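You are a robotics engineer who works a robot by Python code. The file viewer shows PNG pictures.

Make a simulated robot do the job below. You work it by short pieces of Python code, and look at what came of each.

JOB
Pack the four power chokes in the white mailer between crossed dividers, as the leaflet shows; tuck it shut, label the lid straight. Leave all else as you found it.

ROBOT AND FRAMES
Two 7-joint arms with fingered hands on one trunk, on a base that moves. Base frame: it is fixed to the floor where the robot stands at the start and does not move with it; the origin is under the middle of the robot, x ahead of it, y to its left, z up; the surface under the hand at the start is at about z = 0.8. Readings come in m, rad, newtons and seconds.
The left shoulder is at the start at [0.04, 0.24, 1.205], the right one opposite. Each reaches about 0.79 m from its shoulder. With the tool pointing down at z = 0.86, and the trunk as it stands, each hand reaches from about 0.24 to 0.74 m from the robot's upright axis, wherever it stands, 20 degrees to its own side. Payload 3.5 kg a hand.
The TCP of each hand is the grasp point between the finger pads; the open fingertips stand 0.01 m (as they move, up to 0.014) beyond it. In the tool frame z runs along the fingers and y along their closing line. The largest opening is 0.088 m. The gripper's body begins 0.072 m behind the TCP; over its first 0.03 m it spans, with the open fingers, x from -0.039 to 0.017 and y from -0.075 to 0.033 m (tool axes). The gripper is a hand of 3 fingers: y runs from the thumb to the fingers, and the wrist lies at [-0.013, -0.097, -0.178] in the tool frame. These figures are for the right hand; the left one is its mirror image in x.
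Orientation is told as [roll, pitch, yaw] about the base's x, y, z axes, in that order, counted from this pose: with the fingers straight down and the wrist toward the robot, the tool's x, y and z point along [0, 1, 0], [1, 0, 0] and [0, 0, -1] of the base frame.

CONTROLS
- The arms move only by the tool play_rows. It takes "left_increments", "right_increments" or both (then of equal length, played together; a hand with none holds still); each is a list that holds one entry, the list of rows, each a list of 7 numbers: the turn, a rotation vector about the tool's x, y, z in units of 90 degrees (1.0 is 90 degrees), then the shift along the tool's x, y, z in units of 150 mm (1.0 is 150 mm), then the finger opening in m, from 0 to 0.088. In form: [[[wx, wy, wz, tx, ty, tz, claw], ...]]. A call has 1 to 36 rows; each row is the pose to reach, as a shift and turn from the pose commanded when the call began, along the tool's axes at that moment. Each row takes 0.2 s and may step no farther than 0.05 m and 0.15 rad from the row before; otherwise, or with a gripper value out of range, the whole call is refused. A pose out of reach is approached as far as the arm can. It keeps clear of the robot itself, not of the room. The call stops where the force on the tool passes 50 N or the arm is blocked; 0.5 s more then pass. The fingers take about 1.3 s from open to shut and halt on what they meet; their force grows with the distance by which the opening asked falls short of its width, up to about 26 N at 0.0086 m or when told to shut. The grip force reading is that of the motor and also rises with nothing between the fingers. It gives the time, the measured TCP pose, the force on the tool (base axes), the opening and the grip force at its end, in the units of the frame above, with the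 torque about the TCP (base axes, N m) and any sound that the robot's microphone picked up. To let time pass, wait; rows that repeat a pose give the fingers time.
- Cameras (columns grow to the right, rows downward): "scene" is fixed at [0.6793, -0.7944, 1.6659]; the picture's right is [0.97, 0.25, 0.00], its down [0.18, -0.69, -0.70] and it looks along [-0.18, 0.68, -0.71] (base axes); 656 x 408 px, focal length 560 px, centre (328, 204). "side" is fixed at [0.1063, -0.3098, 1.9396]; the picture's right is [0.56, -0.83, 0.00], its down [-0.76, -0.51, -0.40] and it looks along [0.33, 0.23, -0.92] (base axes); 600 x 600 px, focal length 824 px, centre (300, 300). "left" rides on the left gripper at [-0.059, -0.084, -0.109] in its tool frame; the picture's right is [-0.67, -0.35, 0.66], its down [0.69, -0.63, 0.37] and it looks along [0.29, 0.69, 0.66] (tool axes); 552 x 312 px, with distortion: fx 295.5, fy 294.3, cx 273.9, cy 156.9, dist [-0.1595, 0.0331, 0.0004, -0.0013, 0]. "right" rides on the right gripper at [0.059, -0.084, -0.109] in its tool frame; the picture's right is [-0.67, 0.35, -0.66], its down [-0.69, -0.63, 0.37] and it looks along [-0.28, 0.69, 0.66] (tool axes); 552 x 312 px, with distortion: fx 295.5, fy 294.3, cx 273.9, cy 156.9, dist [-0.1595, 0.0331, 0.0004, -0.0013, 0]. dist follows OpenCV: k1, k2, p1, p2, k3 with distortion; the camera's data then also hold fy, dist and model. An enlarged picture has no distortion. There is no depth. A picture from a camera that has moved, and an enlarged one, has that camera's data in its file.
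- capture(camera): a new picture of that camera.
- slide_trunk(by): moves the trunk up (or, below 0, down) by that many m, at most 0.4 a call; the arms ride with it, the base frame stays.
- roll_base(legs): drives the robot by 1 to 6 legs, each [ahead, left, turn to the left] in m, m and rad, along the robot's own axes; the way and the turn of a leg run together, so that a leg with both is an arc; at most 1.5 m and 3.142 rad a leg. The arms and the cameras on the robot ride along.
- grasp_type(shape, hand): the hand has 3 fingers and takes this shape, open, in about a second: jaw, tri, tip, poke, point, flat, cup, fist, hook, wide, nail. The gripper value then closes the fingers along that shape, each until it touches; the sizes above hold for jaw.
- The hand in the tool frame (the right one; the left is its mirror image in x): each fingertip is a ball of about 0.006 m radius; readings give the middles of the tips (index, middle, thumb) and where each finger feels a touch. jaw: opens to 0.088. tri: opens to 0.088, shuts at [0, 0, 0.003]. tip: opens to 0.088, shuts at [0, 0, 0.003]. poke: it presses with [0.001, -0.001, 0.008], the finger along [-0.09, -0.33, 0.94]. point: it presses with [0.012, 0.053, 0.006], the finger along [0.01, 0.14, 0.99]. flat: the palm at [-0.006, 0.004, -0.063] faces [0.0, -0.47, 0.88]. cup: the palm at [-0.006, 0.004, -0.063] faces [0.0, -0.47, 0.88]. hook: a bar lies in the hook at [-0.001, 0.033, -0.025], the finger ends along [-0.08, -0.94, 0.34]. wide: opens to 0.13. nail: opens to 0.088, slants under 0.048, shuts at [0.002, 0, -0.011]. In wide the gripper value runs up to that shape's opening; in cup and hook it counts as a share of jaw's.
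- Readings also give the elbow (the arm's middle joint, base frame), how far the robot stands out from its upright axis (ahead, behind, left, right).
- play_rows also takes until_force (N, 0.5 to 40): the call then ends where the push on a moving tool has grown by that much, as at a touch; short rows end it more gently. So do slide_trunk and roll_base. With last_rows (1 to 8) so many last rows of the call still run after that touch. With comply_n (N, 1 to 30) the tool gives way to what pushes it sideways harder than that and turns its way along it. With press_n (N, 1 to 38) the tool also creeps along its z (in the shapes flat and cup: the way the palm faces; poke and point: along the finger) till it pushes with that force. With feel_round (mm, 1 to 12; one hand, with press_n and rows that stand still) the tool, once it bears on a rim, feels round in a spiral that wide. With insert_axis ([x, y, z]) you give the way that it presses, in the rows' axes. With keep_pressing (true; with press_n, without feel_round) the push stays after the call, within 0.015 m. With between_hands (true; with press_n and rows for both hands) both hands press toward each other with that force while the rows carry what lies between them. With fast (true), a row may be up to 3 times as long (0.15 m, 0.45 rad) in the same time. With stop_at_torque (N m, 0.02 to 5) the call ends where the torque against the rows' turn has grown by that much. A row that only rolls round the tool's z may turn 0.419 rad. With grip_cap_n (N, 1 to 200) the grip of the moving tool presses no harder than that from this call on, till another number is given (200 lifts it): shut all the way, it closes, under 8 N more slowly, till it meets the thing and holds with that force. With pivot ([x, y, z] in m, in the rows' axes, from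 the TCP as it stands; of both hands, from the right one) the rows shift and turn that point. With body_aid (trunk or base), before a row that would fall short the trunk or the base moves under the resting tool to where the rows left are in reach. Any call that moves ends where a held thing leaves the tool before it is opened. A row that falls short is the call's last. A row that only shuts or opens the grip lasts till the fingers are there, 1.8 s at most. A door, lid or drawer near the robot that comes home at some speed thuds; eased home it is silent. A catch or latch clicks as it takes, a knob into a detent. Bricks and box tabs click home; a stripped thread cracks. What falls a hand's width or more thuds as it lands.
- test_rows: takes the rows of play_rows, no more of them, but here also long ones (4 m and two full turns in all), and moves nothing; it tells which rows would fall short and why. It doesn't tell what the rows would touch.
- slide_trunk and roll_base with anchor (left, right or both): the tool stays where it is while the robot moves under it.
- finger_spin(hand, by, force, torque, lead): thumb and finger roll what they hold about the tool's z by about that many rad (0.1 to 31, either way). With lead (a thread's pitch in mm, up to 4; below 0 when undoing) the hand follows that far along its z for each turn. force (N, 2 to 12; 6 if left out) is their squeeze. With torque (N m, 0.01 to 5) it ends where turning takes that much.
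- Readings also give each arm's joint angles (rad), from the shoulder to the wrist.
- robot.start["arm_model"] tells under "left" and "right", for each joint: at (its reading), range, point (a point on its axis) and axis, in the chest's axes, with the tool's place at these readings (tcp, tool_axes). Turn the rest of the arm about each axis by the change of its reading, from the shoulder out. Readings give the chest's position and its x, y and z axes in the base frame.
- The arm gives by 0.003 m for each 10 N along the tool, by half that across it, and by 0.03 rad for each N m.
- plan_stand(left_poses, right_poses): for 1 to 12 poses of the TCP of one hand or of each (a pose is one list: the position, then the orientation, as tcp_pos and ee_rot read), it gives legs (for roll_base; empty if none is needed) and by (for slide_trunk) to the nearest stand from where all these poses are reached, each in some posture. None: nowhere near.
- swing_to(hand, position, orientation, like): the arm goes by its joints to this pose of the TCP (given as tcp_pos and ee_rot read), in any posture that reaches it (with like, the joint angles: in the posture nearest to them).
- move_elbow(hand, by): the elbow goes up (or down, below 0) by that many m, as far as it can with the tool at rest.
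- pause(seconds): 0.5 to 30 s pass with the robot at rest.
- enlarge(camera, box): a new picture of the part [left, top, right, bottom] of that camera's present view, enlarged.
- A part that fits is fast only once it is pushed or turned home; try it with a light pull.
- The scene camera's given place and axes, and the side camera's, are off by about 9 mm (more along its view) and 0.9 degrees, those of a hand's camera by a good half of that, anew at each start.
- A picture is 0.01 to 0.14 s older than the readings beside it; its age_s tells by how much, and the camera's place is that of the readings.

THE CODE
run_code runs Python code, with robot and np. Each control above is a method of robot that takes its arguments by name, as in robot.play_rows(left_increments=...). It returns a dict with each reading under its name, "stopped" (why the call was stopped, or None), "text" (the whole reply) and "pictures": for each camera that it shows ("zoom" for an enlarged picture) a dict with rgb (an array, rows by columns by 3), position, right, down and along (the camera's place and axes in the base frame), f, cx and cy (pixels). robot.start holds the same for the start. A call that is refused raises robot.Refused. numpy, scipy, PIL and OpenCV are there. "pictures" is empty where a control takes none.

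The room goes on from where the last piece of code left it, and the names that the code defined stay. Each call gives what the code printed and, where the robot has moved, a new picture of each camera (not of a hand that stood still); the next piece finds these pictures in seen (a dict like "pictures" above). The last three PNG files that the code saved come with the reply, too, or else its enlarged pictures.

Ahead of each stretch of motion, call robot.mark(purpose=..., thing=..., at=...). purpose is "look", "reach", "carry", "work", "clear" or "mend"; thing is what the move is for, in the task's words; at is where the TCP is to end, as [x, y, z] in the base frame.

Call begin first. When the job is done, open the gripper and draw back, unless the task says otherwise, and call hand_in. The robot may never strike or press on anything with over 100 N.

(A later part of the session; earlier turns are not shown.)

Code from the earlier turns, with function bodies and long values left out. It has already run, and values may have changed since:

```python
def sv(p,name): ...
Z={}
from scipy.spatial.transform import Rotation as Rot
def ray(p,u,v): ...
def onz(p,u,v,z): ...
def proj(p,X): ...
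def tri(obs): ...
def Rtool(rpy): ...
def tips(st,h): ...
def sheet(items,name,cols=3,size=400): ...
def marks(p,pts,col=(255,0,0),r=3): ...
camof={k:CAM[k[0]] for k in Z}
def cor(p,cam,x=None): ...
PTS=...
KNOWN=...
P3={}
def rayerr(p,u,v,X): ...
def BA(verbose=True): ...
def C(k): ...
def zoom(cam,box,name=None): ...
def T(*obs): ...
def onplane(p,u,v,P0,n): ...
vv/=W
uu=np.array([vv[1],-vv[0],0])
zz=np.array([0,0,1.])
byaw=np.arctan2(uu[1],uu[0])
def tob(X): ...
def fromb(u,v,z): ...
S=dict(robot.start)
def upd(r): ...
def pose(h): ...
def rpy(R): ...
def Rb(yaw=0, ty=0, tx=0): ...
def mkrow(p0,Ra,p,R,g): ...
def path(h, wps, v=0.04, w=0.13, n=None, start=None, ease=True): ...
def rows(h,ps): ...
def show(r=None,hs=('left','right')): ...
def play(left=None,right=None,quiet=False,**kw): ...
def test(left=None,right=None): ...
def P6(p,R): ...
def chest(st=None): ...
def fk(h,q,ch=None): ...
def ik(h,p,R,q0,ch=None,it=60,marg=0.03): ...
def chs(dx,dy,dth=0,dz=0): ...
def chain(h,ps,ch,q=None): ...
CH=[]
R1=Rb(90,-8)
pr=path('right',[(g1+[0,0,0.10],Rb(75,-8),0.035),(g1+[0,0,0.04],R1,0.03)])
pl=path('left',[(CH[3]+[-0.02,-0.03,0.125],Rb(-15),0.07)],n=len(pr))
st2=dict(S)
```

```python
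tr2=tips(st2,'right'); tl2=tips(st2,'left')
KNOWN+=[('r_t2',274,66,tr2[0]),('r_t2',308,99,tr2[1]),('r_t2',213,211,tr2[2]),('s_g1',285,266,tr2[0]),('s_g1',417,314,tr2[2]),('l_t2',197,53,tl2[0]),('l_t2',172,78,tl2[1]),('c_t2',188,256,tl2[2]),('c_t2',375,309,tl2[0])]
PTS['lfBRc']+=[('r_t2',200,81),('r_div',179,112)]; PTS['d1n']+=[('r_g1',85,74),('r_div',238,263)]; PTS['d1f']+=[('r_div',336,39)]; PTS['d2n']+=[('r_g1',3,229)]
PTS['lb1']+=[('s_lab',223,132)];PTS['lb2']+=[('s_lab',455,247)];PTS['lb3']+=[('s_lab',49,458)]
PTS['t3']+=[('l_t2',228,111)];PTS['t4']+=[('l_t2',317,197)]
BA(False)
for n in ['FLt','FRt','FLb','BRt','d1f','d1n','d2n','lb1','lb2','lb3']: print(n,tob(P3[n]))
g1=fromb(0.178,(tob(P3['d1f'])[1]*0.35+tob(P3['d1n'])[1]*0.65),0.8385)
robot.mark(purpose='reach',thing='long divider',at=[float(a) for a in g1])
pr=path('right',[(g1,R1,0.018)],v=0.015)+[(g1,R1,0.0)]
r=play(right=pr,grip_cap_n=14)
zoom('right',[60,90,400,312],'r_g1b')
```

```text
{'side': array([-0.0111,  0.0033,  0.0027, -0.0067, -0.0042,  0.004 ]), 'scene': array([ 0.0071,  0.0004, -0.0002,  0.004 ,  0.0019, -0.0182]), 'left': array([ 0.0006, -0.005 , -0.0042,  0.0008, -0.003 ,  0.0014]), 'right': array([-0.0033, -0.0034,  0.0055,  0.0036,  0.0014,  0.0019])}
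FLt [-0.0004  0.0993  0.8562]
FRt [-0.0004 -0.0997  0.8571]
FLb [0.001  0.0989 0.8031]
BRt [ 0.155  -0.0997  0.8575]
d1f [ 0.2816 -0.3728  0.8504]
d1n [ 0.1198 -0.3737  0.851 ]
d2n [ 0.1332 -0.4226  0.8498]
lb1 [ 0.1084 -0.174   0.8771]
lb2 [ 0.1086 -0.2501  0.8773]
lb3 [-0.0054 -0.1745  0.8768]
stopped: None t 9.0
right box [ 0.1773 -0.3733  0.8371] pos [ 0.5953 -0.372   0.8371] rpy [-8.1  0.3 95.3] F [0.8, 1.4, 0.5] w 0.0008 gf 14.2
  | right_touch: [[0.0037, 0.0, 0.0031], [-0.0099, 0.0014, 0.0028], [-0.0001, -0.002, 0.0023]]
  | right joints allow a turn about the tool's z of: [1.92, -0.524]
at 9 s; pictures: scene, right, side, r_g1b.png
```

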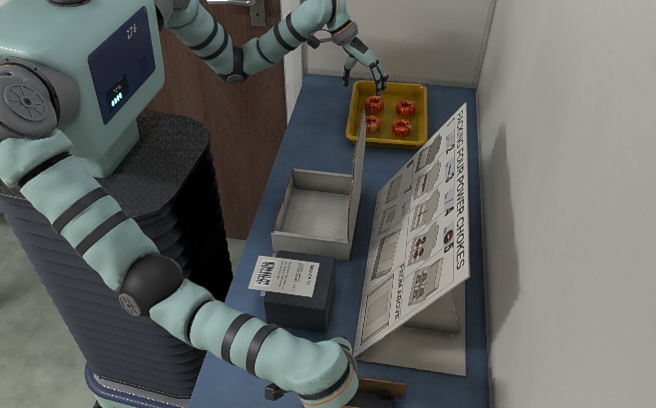

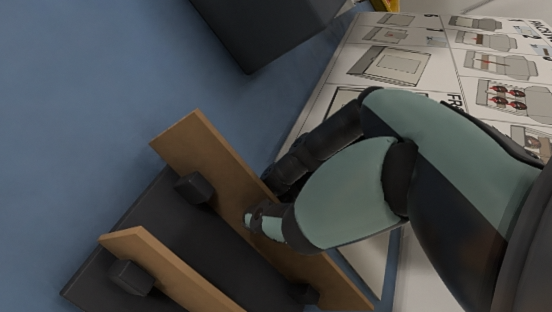

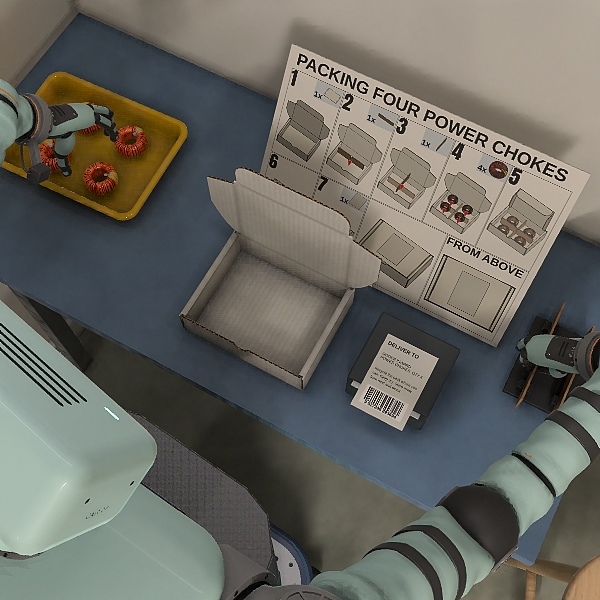

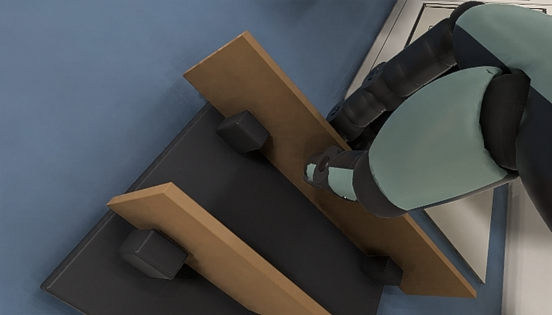

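```python
gp1,gR1=pose('right')
# divider corners in the tool frame at the grasp
def to_tool(X,p,R): return (np.array(X)-p)@R
def from_tool(X,p,R): return p+np.array(X)@R.T
D1=to_tool([fromb(0.120,-0.3735,0.8505),fromb(0.2816,-0.3728,0.8505),fromb(0.2816,-0.3728,0.8095),fromb(0.120,-0.3735,0.8095)],gp1,gR1); print(D1)
Rp=Rb(0,-8)
tgt=fromb(0.0785,0.0235,0.89)
robot.mark(purpose='carry',thing='long divider',at=[float(a) for a in fromb(0.0785,0.0235,0.833)])
pr=path('right',[(g1+[0,0,0.03],R1,0),(fromb(0.172,-0.372,0.895),R1,0),(fromb(0.125,-0.34,0.935),Rb(66,-8),0),(fromb(0.075,-0.16,0.94),Rb(20,-8),0),(fromb(0.0785,0.0,0.915),Rb(1,-8),0),(tgt,Rp,0)],v=0.035,w=0.11)
print(len(pr)); t=test(right=pr)
if 'every row' in t['text']:
    r=play(right=pr)
    D=from_tool(D1,*pose('right')); print(tob(D))
    zoom('right',[60,60,420,312],'r_p1'); marks(C('r_p1'),D).save('r_p1.png')
    zoom('side',[170,220,370,420],'s_p1'); marks(C('s_p1'),D).save('s_p1.png')
    zoom('scene',[250,140,380,260],'c_p1'); marks(C('c_p1'),D).save('c_p1.png')
```

```text
[[ 0.0549 -0.0003 -0.0214]
 [-0.1051  0.0005  0.0015]
 [-0.0993  0.0007  0.0421]
 [ 0.0607 -0.0001  0.0192]]
23
every row is in reach
right fingertips at the last pose, as now bent (base frame): [[0.463, 0.018, 0.888], [0.465, 0.004, 0.89], [0.453, 0.013, 0.89]]
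stopped: None t 14.2
right box [0.0779 0.0242 0.8911] pos [0.459  0.0144 0.8911] rpy [-8.   0.   5.6] F [-0.3, 0.6, -0.9] w 0.0 gf 14.3
  | right joints allow a turn about the tool's z of: [0.349, -2.793]
[[ 0.0773  0.0815  0.9046]
 [ 0.0787 -0.0801  0.9043]
 [ 0.079  -0.08    0.8633]
 [ 0.0775  0.0816  0.8636]]
at 14 s; pictures: scene, right, side, r_p1.png, s_p1.png, c_p1.png
```

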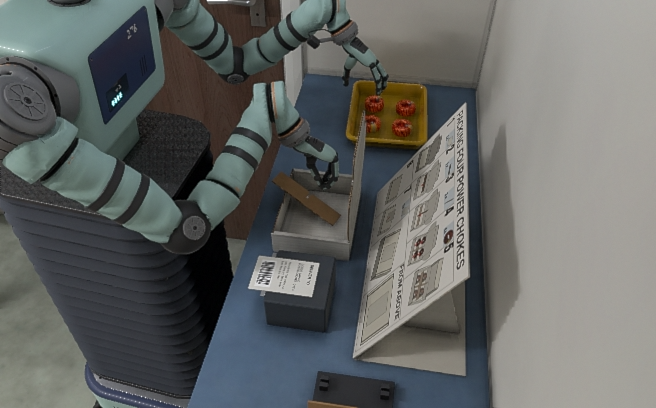

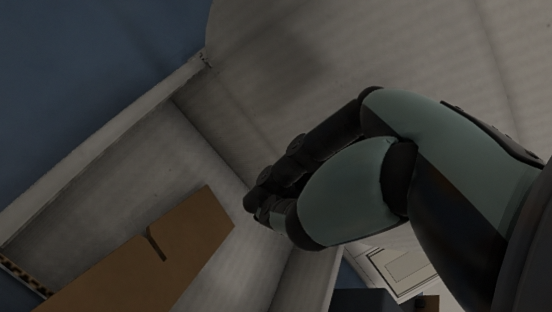

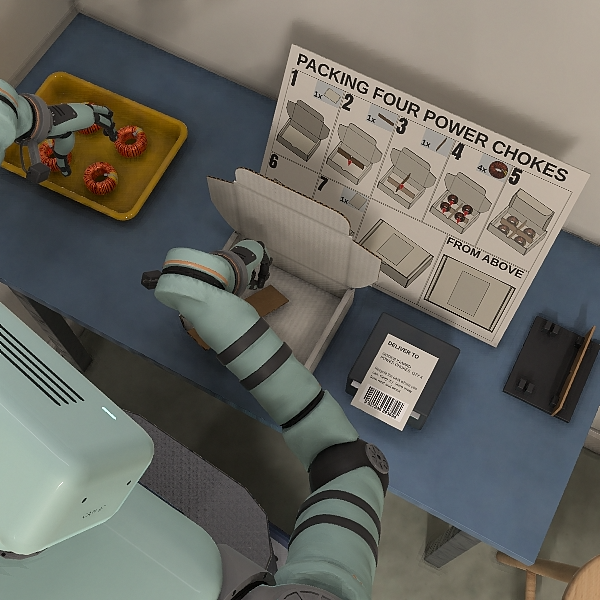

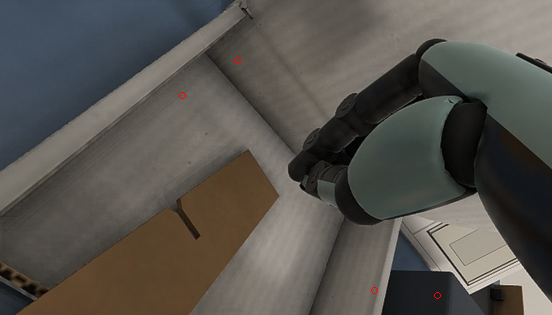

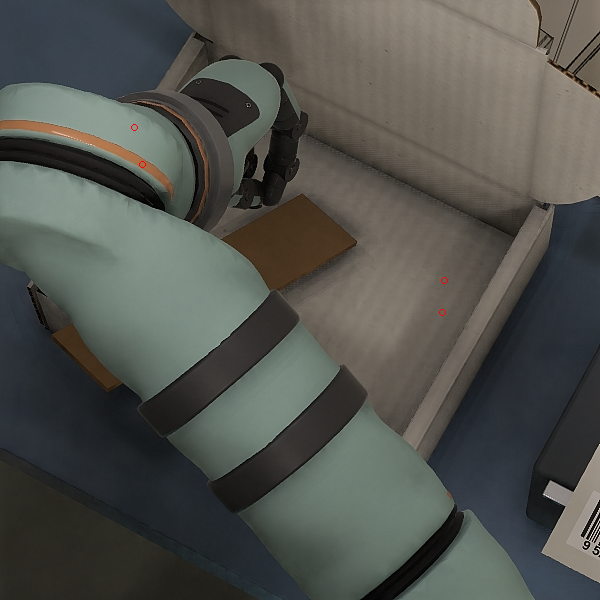

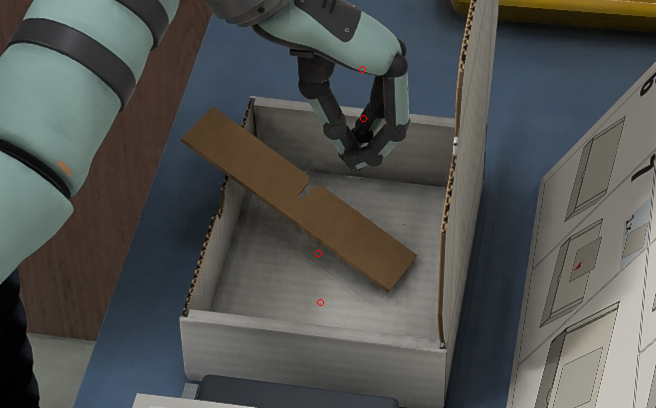

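```python
print(r['text'])
st3=dict(S)
bp=[P3[k] for k in('FLt','FRt','FRb','BRt','wLt','wRt','wRl','lb1','lb2','lb3','d2n')]
zoom('scene',[260,150,370,260],'c_f1'); marks(C('c_f1'),bp).save('c_f1.png')
zoom('side',[170,160,470,460],'s_f1'); marks(C('s_f1'),bp).save('s_f1.png')
zoom('right',[0,150,280,312],'r_f1'); marks(C('r_f1'),bp).save('r_f1.png')
```

```text
time_s: 14.2
left_tcp_pos: [0.48, 0.3108, 0.941]
left_ee_rot: [-0.003, -0.006, -0.162]
left_ft_force: [0.9, 0.7, 0.1]
left_wrist_torque: [-0.01, -0.02, 0.03]
left_grip_width: 0.0683
left_finger_force: 0.1
left_shape: jaw
left_fingertips: [[-0.0051, 0.0412, 0.0023], [0.0092, 0.0413, 0.0035], [0.0001, -0.0417, 0.0022]]
left_joint angles: [0.227, 0.48, 0.38, 2.046, 1.335, -2.037, 0.531]
left_elbow: [0.1544, 0.3109, 0.9485]
right_tcp_pos: [0.459, 0.0144, 0.8911]
right_ee_rot: [-0.14, 0.0, 0.098]
right_ft_force: [-0.3, 0.6, -0.9]
right_wrist_torque: [0.0, 0.02, -0.01]
right_grip_width: 0.0
right_finger_force: 14.3
right_shape: jaw
right_fingertips: [[0.0052, 0.0009, 0.0008], [-0.009, 0.0046, 0.0039], [-0.0029, 0.0004, 0.0002]]
right_joint angles: [0.806, -0.026, -0.963, 1.641, 0.771, -2.264, 1.827]
right_elbow: [0.2875, -0.2475, 0.9819]
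right joints allow a turn about the tool's z of: [0.349, -2.793]
trunk travel left (down, up): [-0.282, 0.172]
robot x, y, heading: [0.0456, -0.0748, -0.001]
stands out: [0.5, 0.261, 0.471, 0.305]
chest position: [0.0421, -0.0693, 1.206]
chest axes: [[0.9966, 0.0, -0.0821], [-0.0001, 1.0, -0.0014], [0.0821, 0.0014, 0.9966]]
at 14 s; pictures: c_f1.png, s_f1.png, r_f1.png
```

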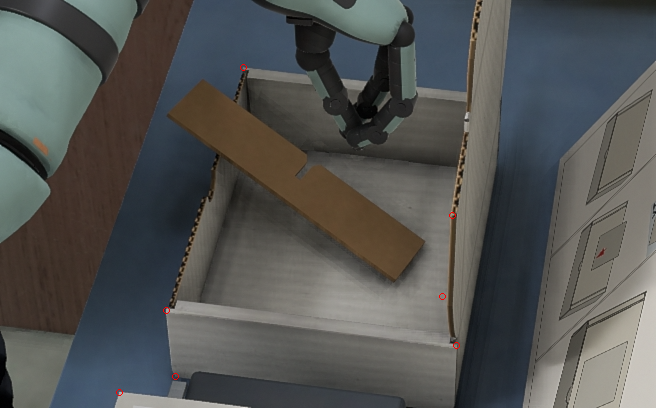

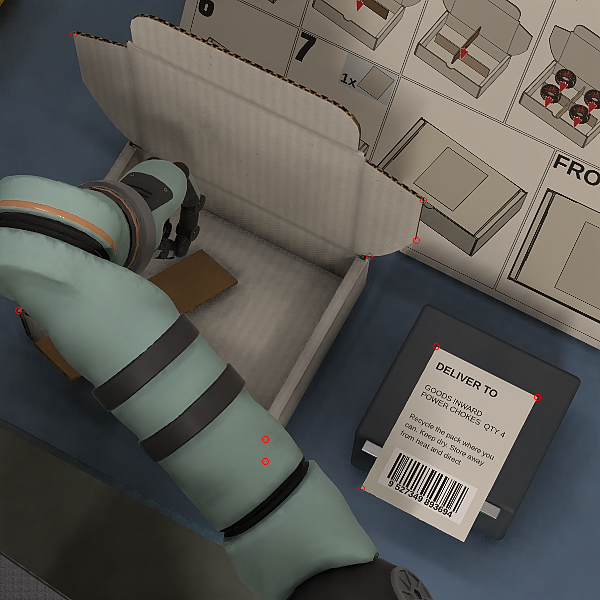

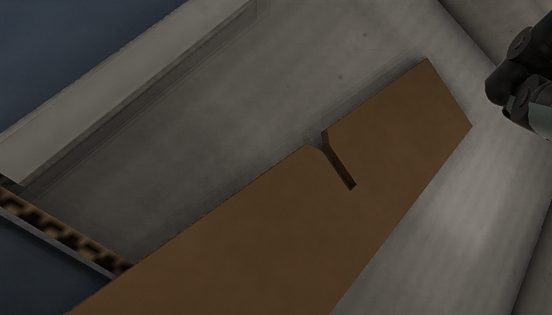

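```python
A_=T(('c_f1',425,240),('s_p1',303,194),('r_f1',428,58)); B_=T(('c_f1',397,277),('s_p1',357,241),('r_f1',472,126))
C_=T(('c_f1',167,112),('s_p1',107,390)); D_=T(('c_f1',203,80),('s_p1',52,335))
for n,x in zip('ABCD',(A_,B_,C_,D_)): print(n,tob(x[0]),x[1])
A_,B_,C_,D_=[x[0] for x in(A_,B_,C_,D_)]
print(np.linalg.norm(A_-B_),np.linalg.norm(C_-D_),np.linalg.norm(A_-D_),np.linalg.norm(B_-C_))
el=((A_-D_)+(B_-C_)); el/=np.linalg.norm(el); ew=((A_-B_)+(D_-C_)); ew-=el*(ew@el); ew/=np.linalg.norm(ew); en=np.cross(el,ew)
dc=(A_+B_+C_+D_)/4-en*0.0015
def vb(d): return np.array([d@uu,d@vv,d[2]])
print('centre',tob(dc),'long',vb(el),'toward slot edge',vb(ew),'normal',vb(en))
zoom('scene',[300,145,355,195],'c_h1'); marks(C('c_h1'),tips(S,'right')).save('c_h1.png')
zoom('right',[225,140,345,260],'r_h1'); marks(C('r_h1'),tips(S,'right')).save('r_h1.png')
```

```text
A [0.1216 0.0207 0.8079] [0.0003, 0.0003, 0.0001]
B [ 0.1102 -0.0163  0.8129] [0.0009, 0.0004, 0.0007]
C [-0.031   0.035   0.8736] [0.0003, 0.0003]
D [-0.0185  0.073   0.8668] [0.0001, 0.0001]
0.038959664591734416 0.04054994692525785 0.16073467189967078 0.16202378498722367
centre [0.045  0.0281 0.8389] long [ 0.8715 -0.3209 -0.3708] toward slot edge [ 0.2873  0.9469 -0.144 ] normal [0.3973 0.019  0.9175]
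at 14 s; pictures: c_h1.png, r_h1.png
```

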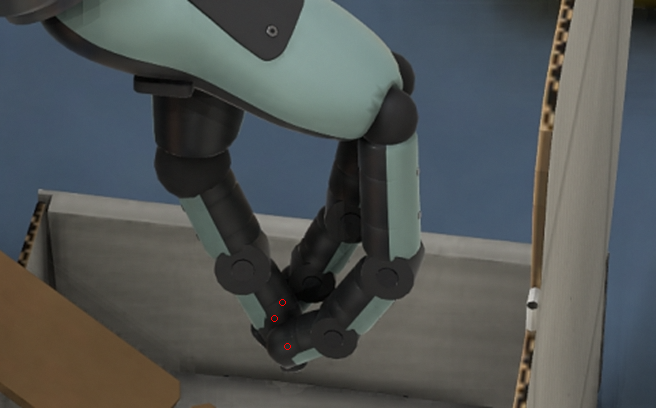

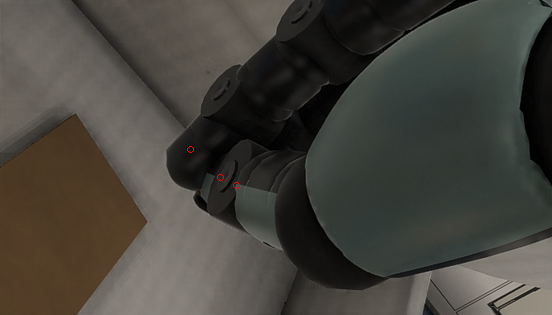

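```python
def frame(y,z):
    y=np.array(y,float);y/=np.linalg.norm(y);z=np.array(z,float);z-=y*(z@y);z/=np.linalg.norm(z);return np.c_[np.cross(y,z),y,z]
def bv(u,v,z): return u*uu+v*vv+z*zz
def handcaps(h,p,R,g):
    a=g/2+0.006
    k=np.interp(g,[0,0.07,0.088],[0.033,0.047,0.052])
    caps=[]
    for x0,x1 in((0.010,0.005),(-0.014,-0.009)):
        J=[(x0,0.027,-0.068),(x0,k,-0.028),((x0+x1)/2,(k+a)/2+0.002,-0.010),(x1,a,0.003)]
        caps+=[(J[0],J[1],0.009),(J[1],J[2],0.008),(J[2],J[3],0.0065)]
    kt=np.interp(g,[0,0.088],[0.033,0.047])
    J=[(-0.005,-0.03,-0.078),(0,-kt,-0.045),(0,-(a+np.interp(g,[0,0.088],[0.011,0.001])),-0.013),(0,-a,0.002)]
    caps+=[(J[0],J[1],0.016),(J[1],J[2],0.009),(J[2],J[3],0.0065)]
    caps+=[((-0.003,0.008,-0.08),(-0.013,-0.045,-0.118),0.025),((-0.013,-0.065,-0.135),(-0.013,-0.097,-0.178),0.045),((0.059,-0.084,-0.109),(0.064,-0.096,-0.12),0.018),((0.064,-0.096,-0.12),(0.02,-0.075,-0.15),0.008)]
    m=np.array([-1,1,1]) if h=='left' else np.ones(3)
    pts=[];rad=[]
    for a_,b_,r_ in caps:
        for s in np.linspace(0,1,5): pts.append(p+R@((np.array(a_)*(1-s)+np.array(b_)*s)*m));rad.append(r_)
    return np.array(pts),np.array(rad)
def handgap(L,Rr):
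    a,ra=handcaps('left',*L);b,rb=handcaps('right',*Rr)
    return (np.linalg.norm(a[:,None]-b[None],axis=2)-ra[:,None]-rb[None]).min()
OBS={'front':([0,-.1,.8],[.004,.1,.857]),'lw':([0,.0905,.8],[.155,.1,.857]),'rw':([0,-.1,.8],[.155,-.0905,.857]),'lid':([.151,-.088,.8],[.156,.088,1.045]),'wings':([.150,-.132,.86],[.156,.132,1.0]),'floor':([-.07,-.6,.7],[.5,.6,.805]),'disp':([.02,-.275,.8],[.14,-.15,.878])}
def envgap(h,p,R,g,obs=None):
    a,ra=handcaps(h,p,R,g); a=tob(a); out={}
    for n,(lo,hi) in (obs or OBS).items():
        d=np.linalg.norm(np.maximum(0,np.maximum(np.array(lo)-a,a-np.array(hi))),axis=1)-ra; out[n]=round(float(d.min()),3)
    return out
def pathgap(h,ps,obs=None):
    o=[envgap(h,*q,obs=obs) for q in ps]; return {n:min(x[n] for x in o) for n in o[0]}
Rw=frame(ew,-(en*np.cos(np.radians(15))-el*np.sin(np.radians(15)))); pw=dc+0.035*el-0.003*en
print(np.degrees(rpy(Rw)),tob(pw),envgap('right',pw,Rw,0.058))
Rd=np.c_[el,ew,en]   # divider frame
def handover(c,roll,yaw=0):
    Rh=Rot.from_euler('z',byaw+np.radians(yaw)).as_matrix()@Rot.from_euler('x',roll,degrees=True).as_matrix()
    M=Rh@Rd.T
    return Rh,(c+M@(pw-dc),M@Rw),(c-0.02*Rh[:,0]+0.004*Rh[:,1],frame(Rh[:,2],-Rh[:,1]))
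ch=chest()
for roll in (40,55):
  for yaw in (0,-15):
    Rh,HR,HL=handover(fromb(0.05,0.01,0.93),roll,yaw)
    print(roll,yaw,'gap',handgap((*HL,0.03),(*HR,0.055)),handgap((*HL,0.003),(*HR,0.041)),envgap('right',*HR,0.055),envgap('left',*HL,0.03))
    for q,e,elb in chain('right',[(pw,Rw),HR],ch): print('  R',q.round(2),round(e,4),elb.round(2))
    for q,e,elb in chain('left',[HL,(fromb(0.0785,-0.02,0.89),Rb(0)),(fromb(0.0785,-0.02,0.83),Rb(0))],ch): print('  L',q.round(2),round(e,4),elb.round(2))
im=marks(C('c_f1'),handcaps('right',*pose('right'),0)[0],r=2); im.save('m.png')
```

```text
[ 7.0049  8.2796 78.4995] [0.0743 0.0168 0.8232] {'front': 0.051, 'lw': 0.017, 'rw': 0.058, 'lid': 0.017, 'wings': 0.016, 'floor': 0.003, 'disp': 0.098}
40 0 gap 0.0013203034967890076 0.002341524492653454 {'front': 0.068, 'lw': 0.096, 'rw': 0.068, 'lid': 0.049, 'wings': 0.042, 'floor': 0.093, 'disp': 0.056} {'front': 0.057, 'lw': 0.062, 'rw': 0.119, 'lid': 0.084, 'wings': 0.065, 'floor': 0.104, 'disp': 0.156}
  R [ 0.99  0.28 -1.09  1.38  1.5  -1.27  0.14] 0.0 [ 0.34 -0.32  1.03]
  R [ 0.6   0.44 -0.74  1.69  1.86 -0.76 -1.  ] 0.0 [ 0.26 -0.4   0.97]
  L [ 0.14  0.03  0.11  1.85  2.14 -1.89 -0.62] 0.0 [0.13 0.18 0.9 ]
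  L [ 0.17 -0.36 -0.39  1.98  0.02 -1.89  0.9 ] 0.0 [0.13 0.05 0.93]
  L [ 0.13 -0.25 -0.43  1.86 -0.   -1.69  0.96] 0.0 [0.12 0.08 0.92]
40 -15 gap 0.00132030349678907 0.002341524492653454 {'front': 0.073, 'lw': 0.1, 'rw': 0.07, 'lid': 0.044, 'wings': 0.043, 'floor': 0.093, 'disp': 0.069} {'front': 0.059, 'lw': 0.061, 'rw': 0.121, 'lid': 0.051, 'wings': 0.027, 'floor': 0.104, 'disp': 0.159}
  R [ 0.99  0.28 -1.09  1.38  1.5  -1.27  0.14] 0.0 [ 0.34 -0.32  1.03]
  R [ 0.58  0.55 -0.88  1.87  1.14 -0.42 -0.4 ] 0.0 [ 0.25 -0.43  0.98]
  L [ 0.3   0.14  0.05  1.65  2.41 -2.1  -0.57] 0.0 [0.18 0.21 0.92]
  L [ 0.17 -0.37 -0.38  1.98  0.01 -1.88  0.9 ] 0.0 [0.13 0.05 0.93]
  L [ 0.12 -0.25 -0.43  1.86 -0.01 -1.69  0.95] 0.0 [0.12 0.08 0.92]
55 0 gap 0.0013203034967890215 0.0023415244926533914 {'front': 0.037, 'lw': 0.098, 'rw': 0.037, 'lid': 0.049, 'wings': 0.042, 'floor': 0.084, 'disp': 0.026} {'front': 0.061, 'lw': 0.076, 'rw': 0.114, 'lid': 0.076, 'wings': 0.063, 'floor': 0.108, 'disp': 0.151}
  R [ 0.99  0.28 -1.09  1.38  1.5  -1.27  0.14] 0.0 [ 0.34 -0.32  1.03]
  R [ 0.45  0.29 -0.58  1.56  2.21 -0.9  -1.36] 0.0 [ 0.22 -0.37  0.94]
  L [ 0.19  0.1   0.02  1.98  1.94 -1.92 -0.41] 0.0 [0.15 0.2  0.91]
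  L [ 0.18 -0.35 -0.39  1.98  0.04 -1.9   0.93] 0.0 [0.13 0.06 0.93]
  L [ 0.14 -0.23 -0.44  1.86  0.01 -1.71  0.98] 0.0 [0.12 0.09 0.92]
55 -15 gap 0.0013203034967890458 0.002341524492653471 {'front': 0.044, 'lw': 0.106, 'rw': 0.044, 'lid': 0.046, 'wings': 0.045, 'floor': 0.084, 'disp': 0.028} {'front': 0.064, 'lw': 0.074, 'rw': 0.116, 'lid': 0.045, 'wings': 0.028, 'floor': 0.108, 'disp': 0.154}
  R [ 0.99  0.28 -1.09  1.38  1.5  -1.27  0.14] 0.0 [ 0.34 -0.32  1.03]
  R [ 0.39  0.41 -0.72  1.75  2.01 -0.4  -1.42] 0.0 [ 0.2  -0.4   0.94]
  L [ 0.33  0.2  -0.03  1.79  2.22 -2.09 -0.42] 0.0 [0.19 0.22 0.92]
  L [ 0.17 -0.37 -0.38  1.98  0.01 -1.88  0.9 ] 0.0 [0.13 0.05 0.93]
  L [ 0.12 -0.25 -0.42  1.86 -0.01 -1.69  0.95] 0.0 [0.12 0.08 0.92]
at 14 s; pictures: m.png
```

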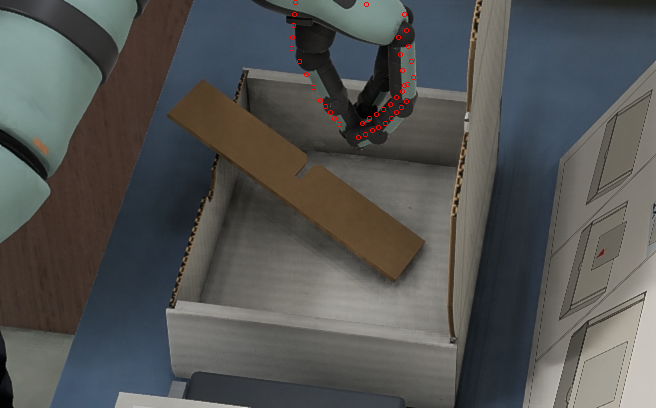

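```python
robot.mark(purpose='mend',thing='long divider',at=[float(a) for a in pw])
p0,Ra=pose('right')
Rmid=Ra@Rot.from_rotvec(Rot.from_matrix(Ra.T@Rw).as_rotvec()*0.75).as_matrix()
pr=path('right',[(pw-Rw[:,2]*0.052,Rmid,0.058),(pw-Rw[:,2]*0.028,Rw,0.058)],v=0.02,w=0.12)
print(len(pr),pathgap('right',pr)); t=test(right=pr)
if 'every row' in t['text']:
    r=play(right=pr)
    Dc=[A_,B_,C_,D_]
    zoom('right',[60,100,420,312],'r_w1'); marks(C('r_w1'),[*Dc,*tips(S,'right')]).save('r_w1.png')
    zoom('side',[190,240,330,380],'s_w1'); marks(C('s_w1'),[*Dc,*tips(S,'right')]).save('s_w1.png')
    print((tips(S,'right')-dc)@Rd)
```

```text
14 {'front': 0.053, 'lw': 0.018, 'rw': 0.066, 'lid': 0.012, 'wings': 0.011, 'floor': 0.03, 'disp': 0.118}
every row is in reach
right fingertips at the last pose, as now bent (base frame): [[0.455, 0.01, 0.851], [0.47, 0.012, 0.847], [0.463, 0.009, 0.851]]
stopped: None t 18.1
right box [0.079  0.0206 0.8495] pos [0.4605 0.0109 0.8495] rpy [ 7.2  8.3 78.1] F [0.7, -0.1, 0.2] w 0.0602 gf 0.1
  | right joints allow a turn about the tool's z of: [1.745, -1.047]
[[ 0.0251  0.0359  0.0179]
 [ 0.0381  0.036   0.021 ]
 [ 0.0281 -0.0337  0.0193]]
at 18 s; pictures: scene, right, side, r_w1.png, s_w1.png
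```

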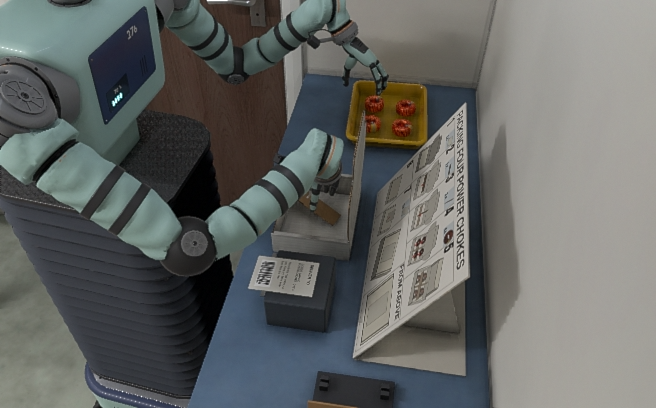

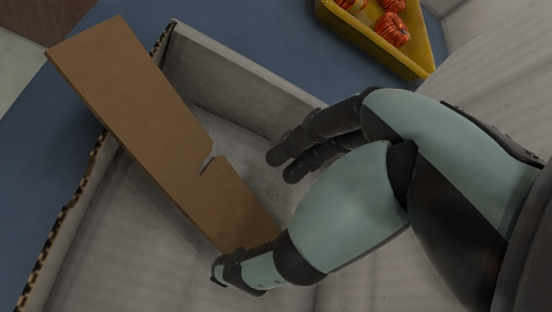

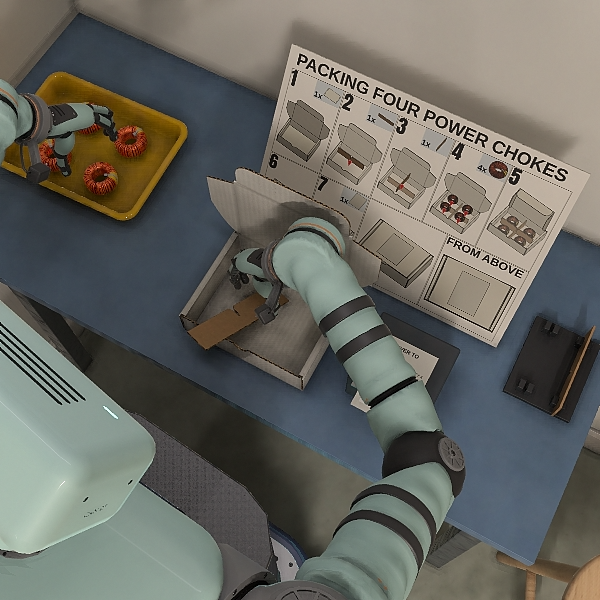

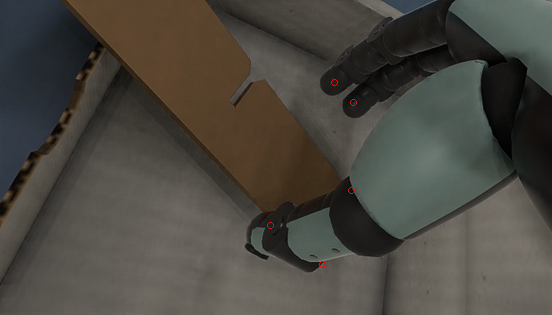

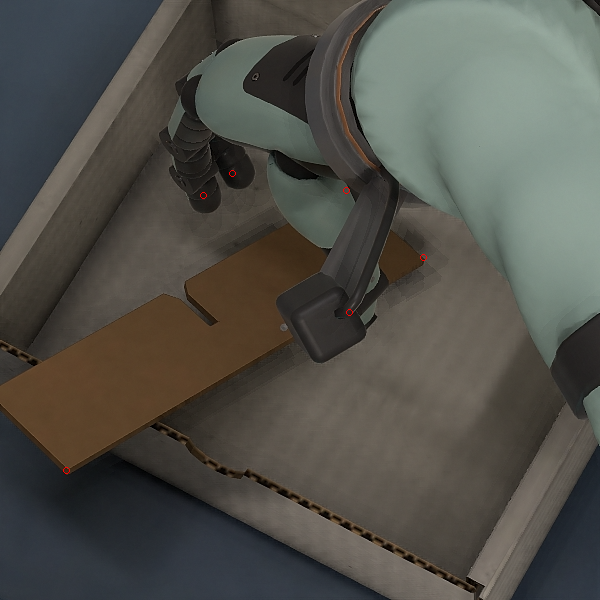

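```python
pr=path('right',[(pw,Rw,0.054)],v=0.012)+[(pw,Rw,0.0)]
r=play(right=pr,grip_cap_n=5)
print((tips(S,'right')-dc)@Rd, S['right_fingertips'])
zoom('right',[60,60,420,312],'r_w2'); marks(C('r_w2'),[*Dc,*tips(S,'right')]).save('r_w2.png')
zoom('side',[190,240,330,380],'s_w2'); marks(C('s_w2'),[*Dc,*tips(S,'right')]).save('s_w2.png')
```

```text
stopped: None t 20.3
right box [0.0742 0.0156 0.8255] pos [0.4562 0.0055 0.8255] rpy [ 7.2  8.4 78.6] F [0.2, -1.1, 0.2] w 0.0393 gf 0.0
  | right joints allow a turn about the tool's z of: [1.571, -1.047]
[[ 0.0306  0.0219 -0.006 ]
 [ 0.0435  0.0213 -0.0016]
 [ 0.035  -0.0295 -0.0033]] [[0.005, 0.0234, 0.0039], [-0.0086, 0.0227, 0.0029], [0.0001, -0.028, 0.0025]]
at 20 s; pictures: scene, right, side, r_w2.png, s_w2.png
```

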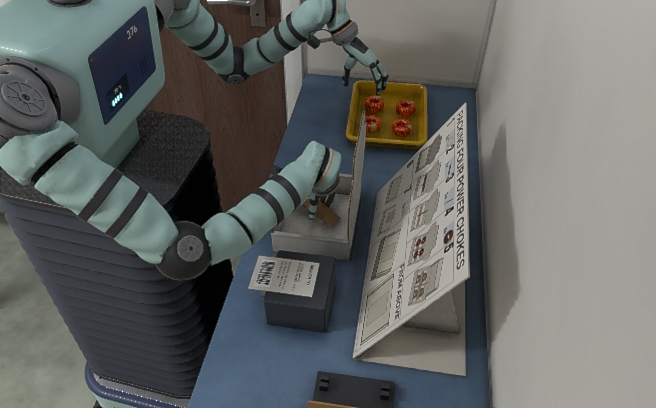

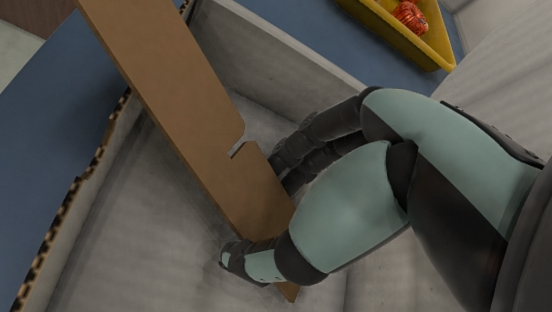

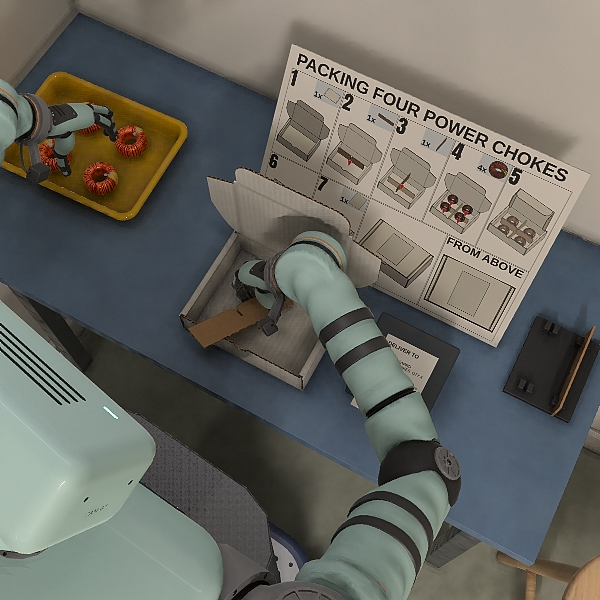

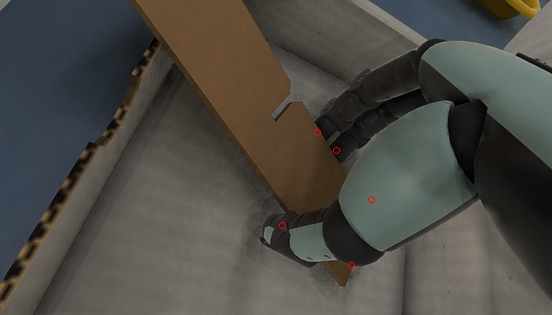

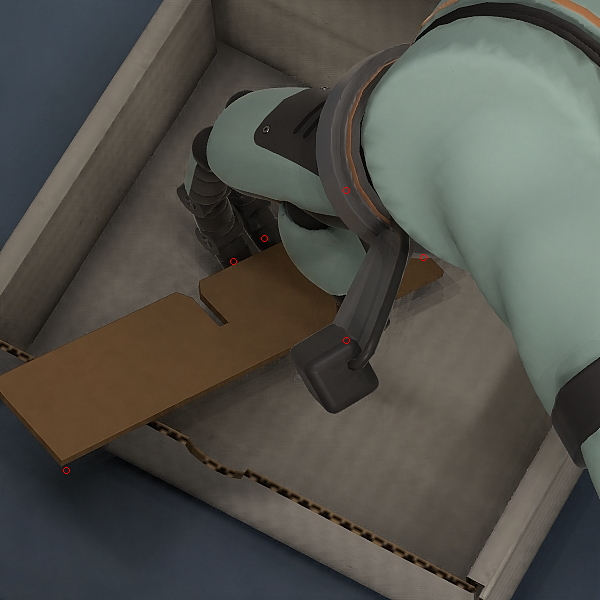

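```python
r=upd(robot.pause(seconds=0.8)); show(r,['right']); print(S['right_fingertips'])
zoom('right',[60,60,420,312],'r_w2'); marks(C('r_w2'),[*tips(S,'right')]).save('r_w2.png')
```

```text
stopped: None t 21.1
right box [0.0742 0.0156 0.8255] pos [0.4562 0.0055 0.8255] rpy [ 7.2  8.4 78.6] F [0.4, -0.5, -0.8] w 0.0322 gf 0.1
  | left_mean force: [0.08, -0.17, 0.14]
  | right_mean force: [-0.23, 0.08, 0.27]
  | right_touch: [[0.006, 0.02, -0.0099], -, [0.0006, -0.0192, 0.0016]]
[[0.0056, 0.0174, 0.003], [-0.0089, 0.0205, 0.0031], [0.0004, -0.0249, 0.0023]]
at 21 s; pictures: scene, right, side, r_w2.png
```

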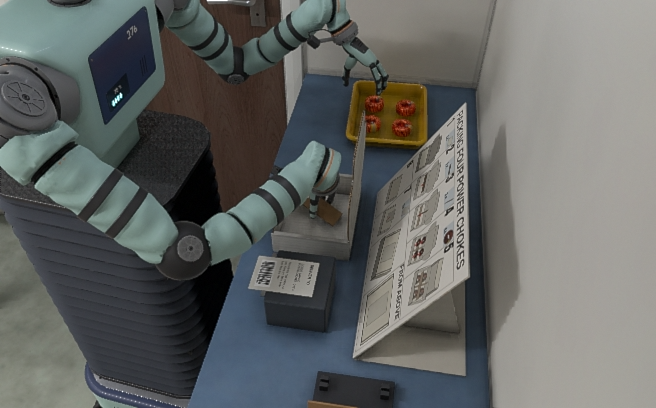

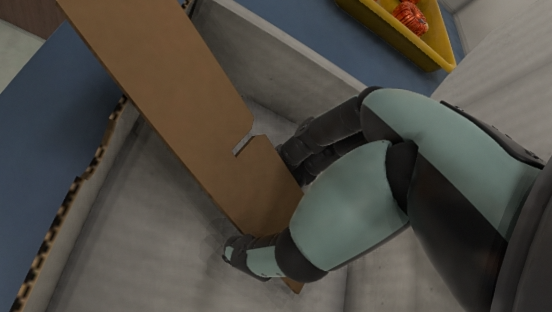

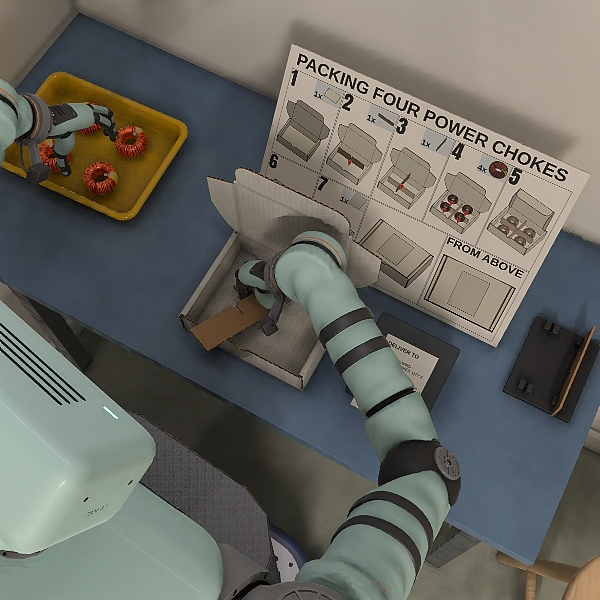

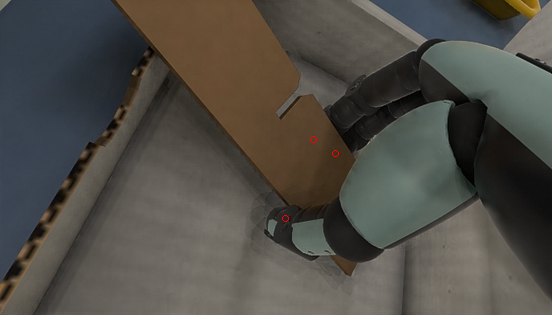

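```python
r=upd(robot.pause(seconds=0.5)); show(r,['right']); print(S['right_fingertips'])
zoom('right',[60,60,420,312],'r_w2'); marks(C('r_w2'),[*tips(S,'right')]).save('r_w2.png')
zoom('side',[180,240,330,390],'s_w2'); marks(C('s_w2'),[*Dc]).save('s_w2.png')
zoom('scene',[260,150,370,260],'c_w2'); marks(C('c_w2'),[*Dc]).save('c_w2.png')
```

```text
stopped: None t 21.6
right box [0.0742 0.0156 0.8255] pos [0.4562 0.0055 0.8255] rpy [ 7.2  8.4 78.6] F [0.2, -0.1, 0.7] w 0.0302 gf 0.0
  | left_mean force: [-0.07, -0.27, 0.17]
  | right_mean force: [-0.04, -0.13, 0.0]
[[0.0054, 0.0189, 0.0032], [-0.0087, 0.016, 0.0036], [0.0004, -0.0249, 0.0023]]
at 22 s; pictures: scene, side, r_w2.png, s_w2.png, c_w2.png
```

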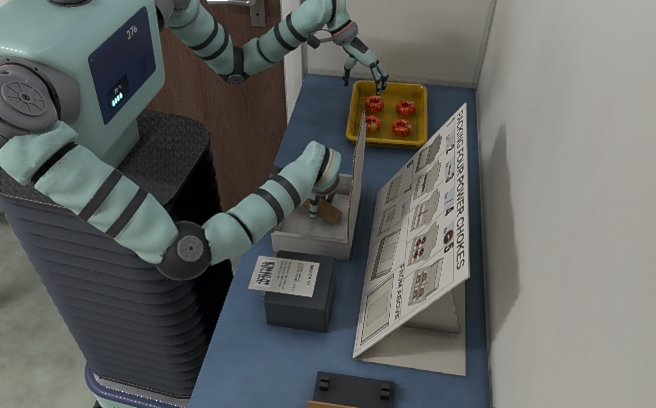

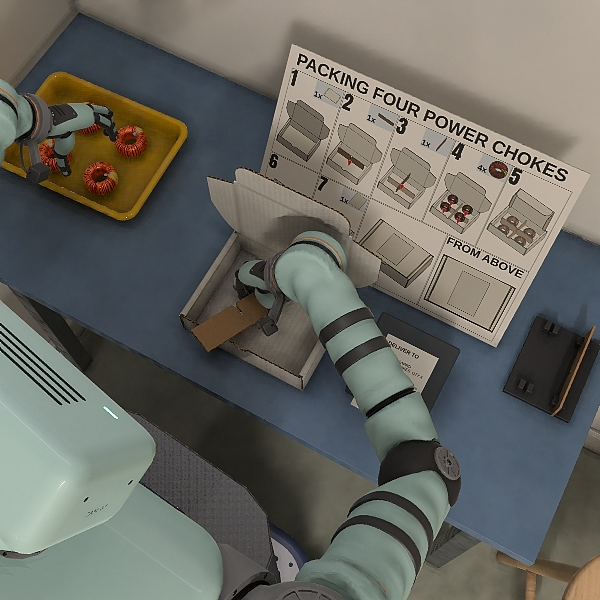

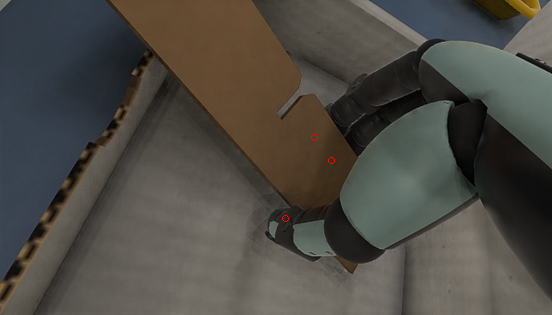

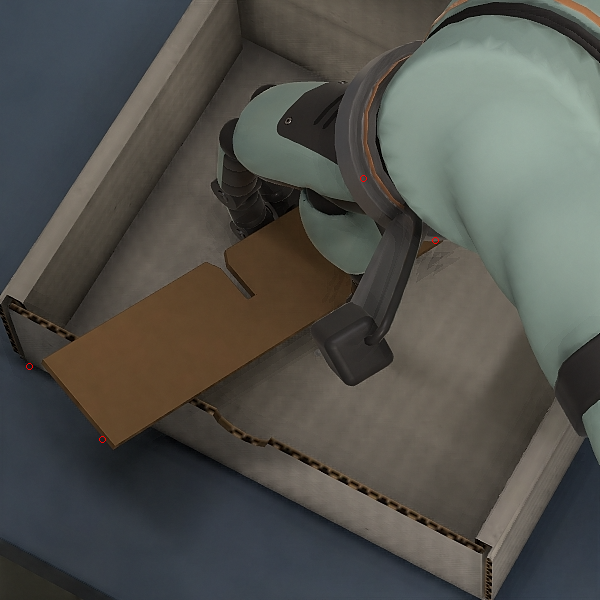

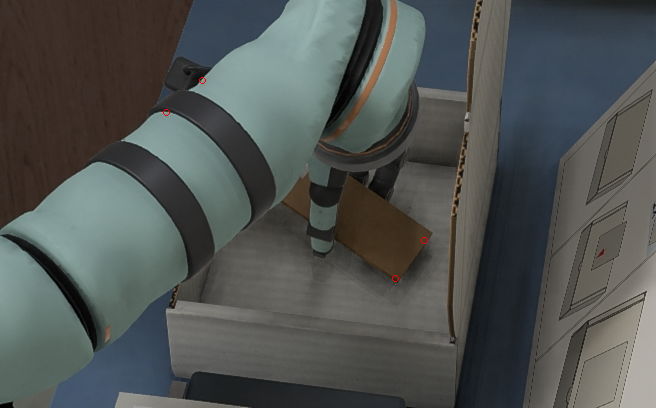

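```python
r=upd(robot.pause(seconds=1.0)); show(r,['right']); print(S['right_fingertips'])
zoom('right',[60,60,420,312],'r_w2'); marks(C('r_w2'),[*tips(S,'right')]).save('r_w2.png')
```

```text
stopped: None t 22.6
right box [0.0742 0.0156 0.8255] pos [0.4562 0.0055 0.8255] rpy [ 7.2  8.4 78.6] F [0.1, -0.7, -0.3] w 0.0228 gf 0.0
  | left_mean force: [0.13, -0.01, -0.1]
  | right_mean force: [-0.03, -0.06, -0.05]
[[0.0054, 0.0189, 0.0032], [-0.0096, 0.004, 0.0028], [0.0004, -0.0249, 0.0023]]
at 23 s; pictures: scene, right, side, r_w2.png
```

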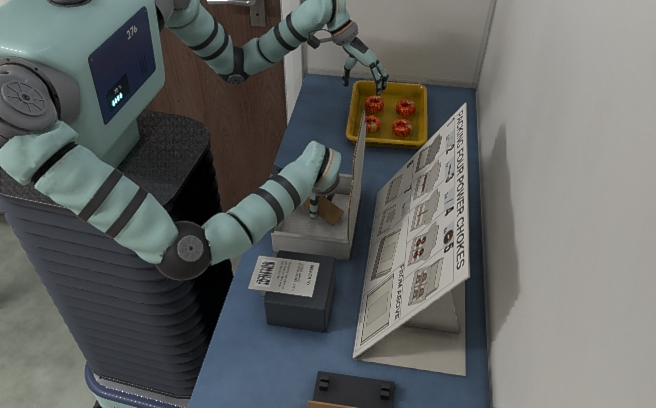

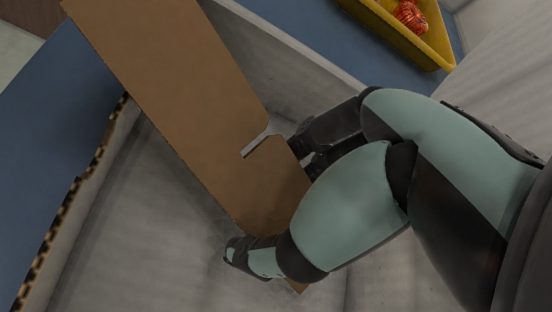

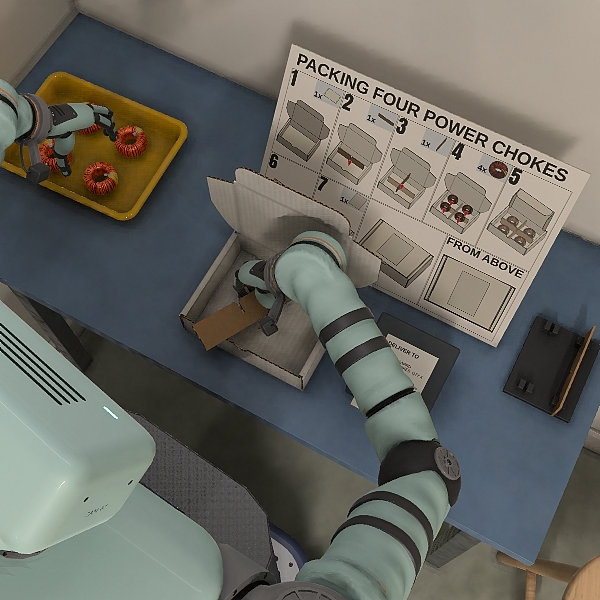

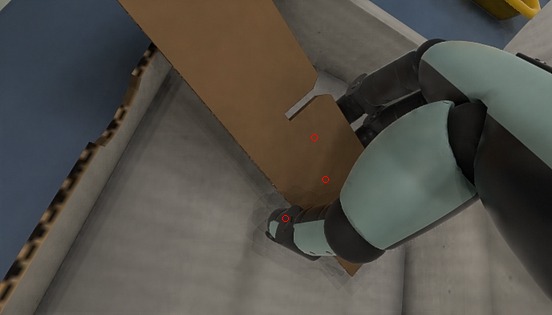

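```python
r=robot.capture(camera='right'); print(r['text'])
zoom('side',[180,240,330,390],'s_w2'); marks(C('s_w2'),[*Dc]).save('s_w2.png')
zoom('scene',[290,180,360,240],'c_w2'); marks(C('c_w2'),[*Dc]).save('c_w2.png')
zoom('right',[20,0,420,312],'r_w2')
```

```text
taken
at 23 s; pictures: s_w2.png, c_w2.png, r_w2.png
```

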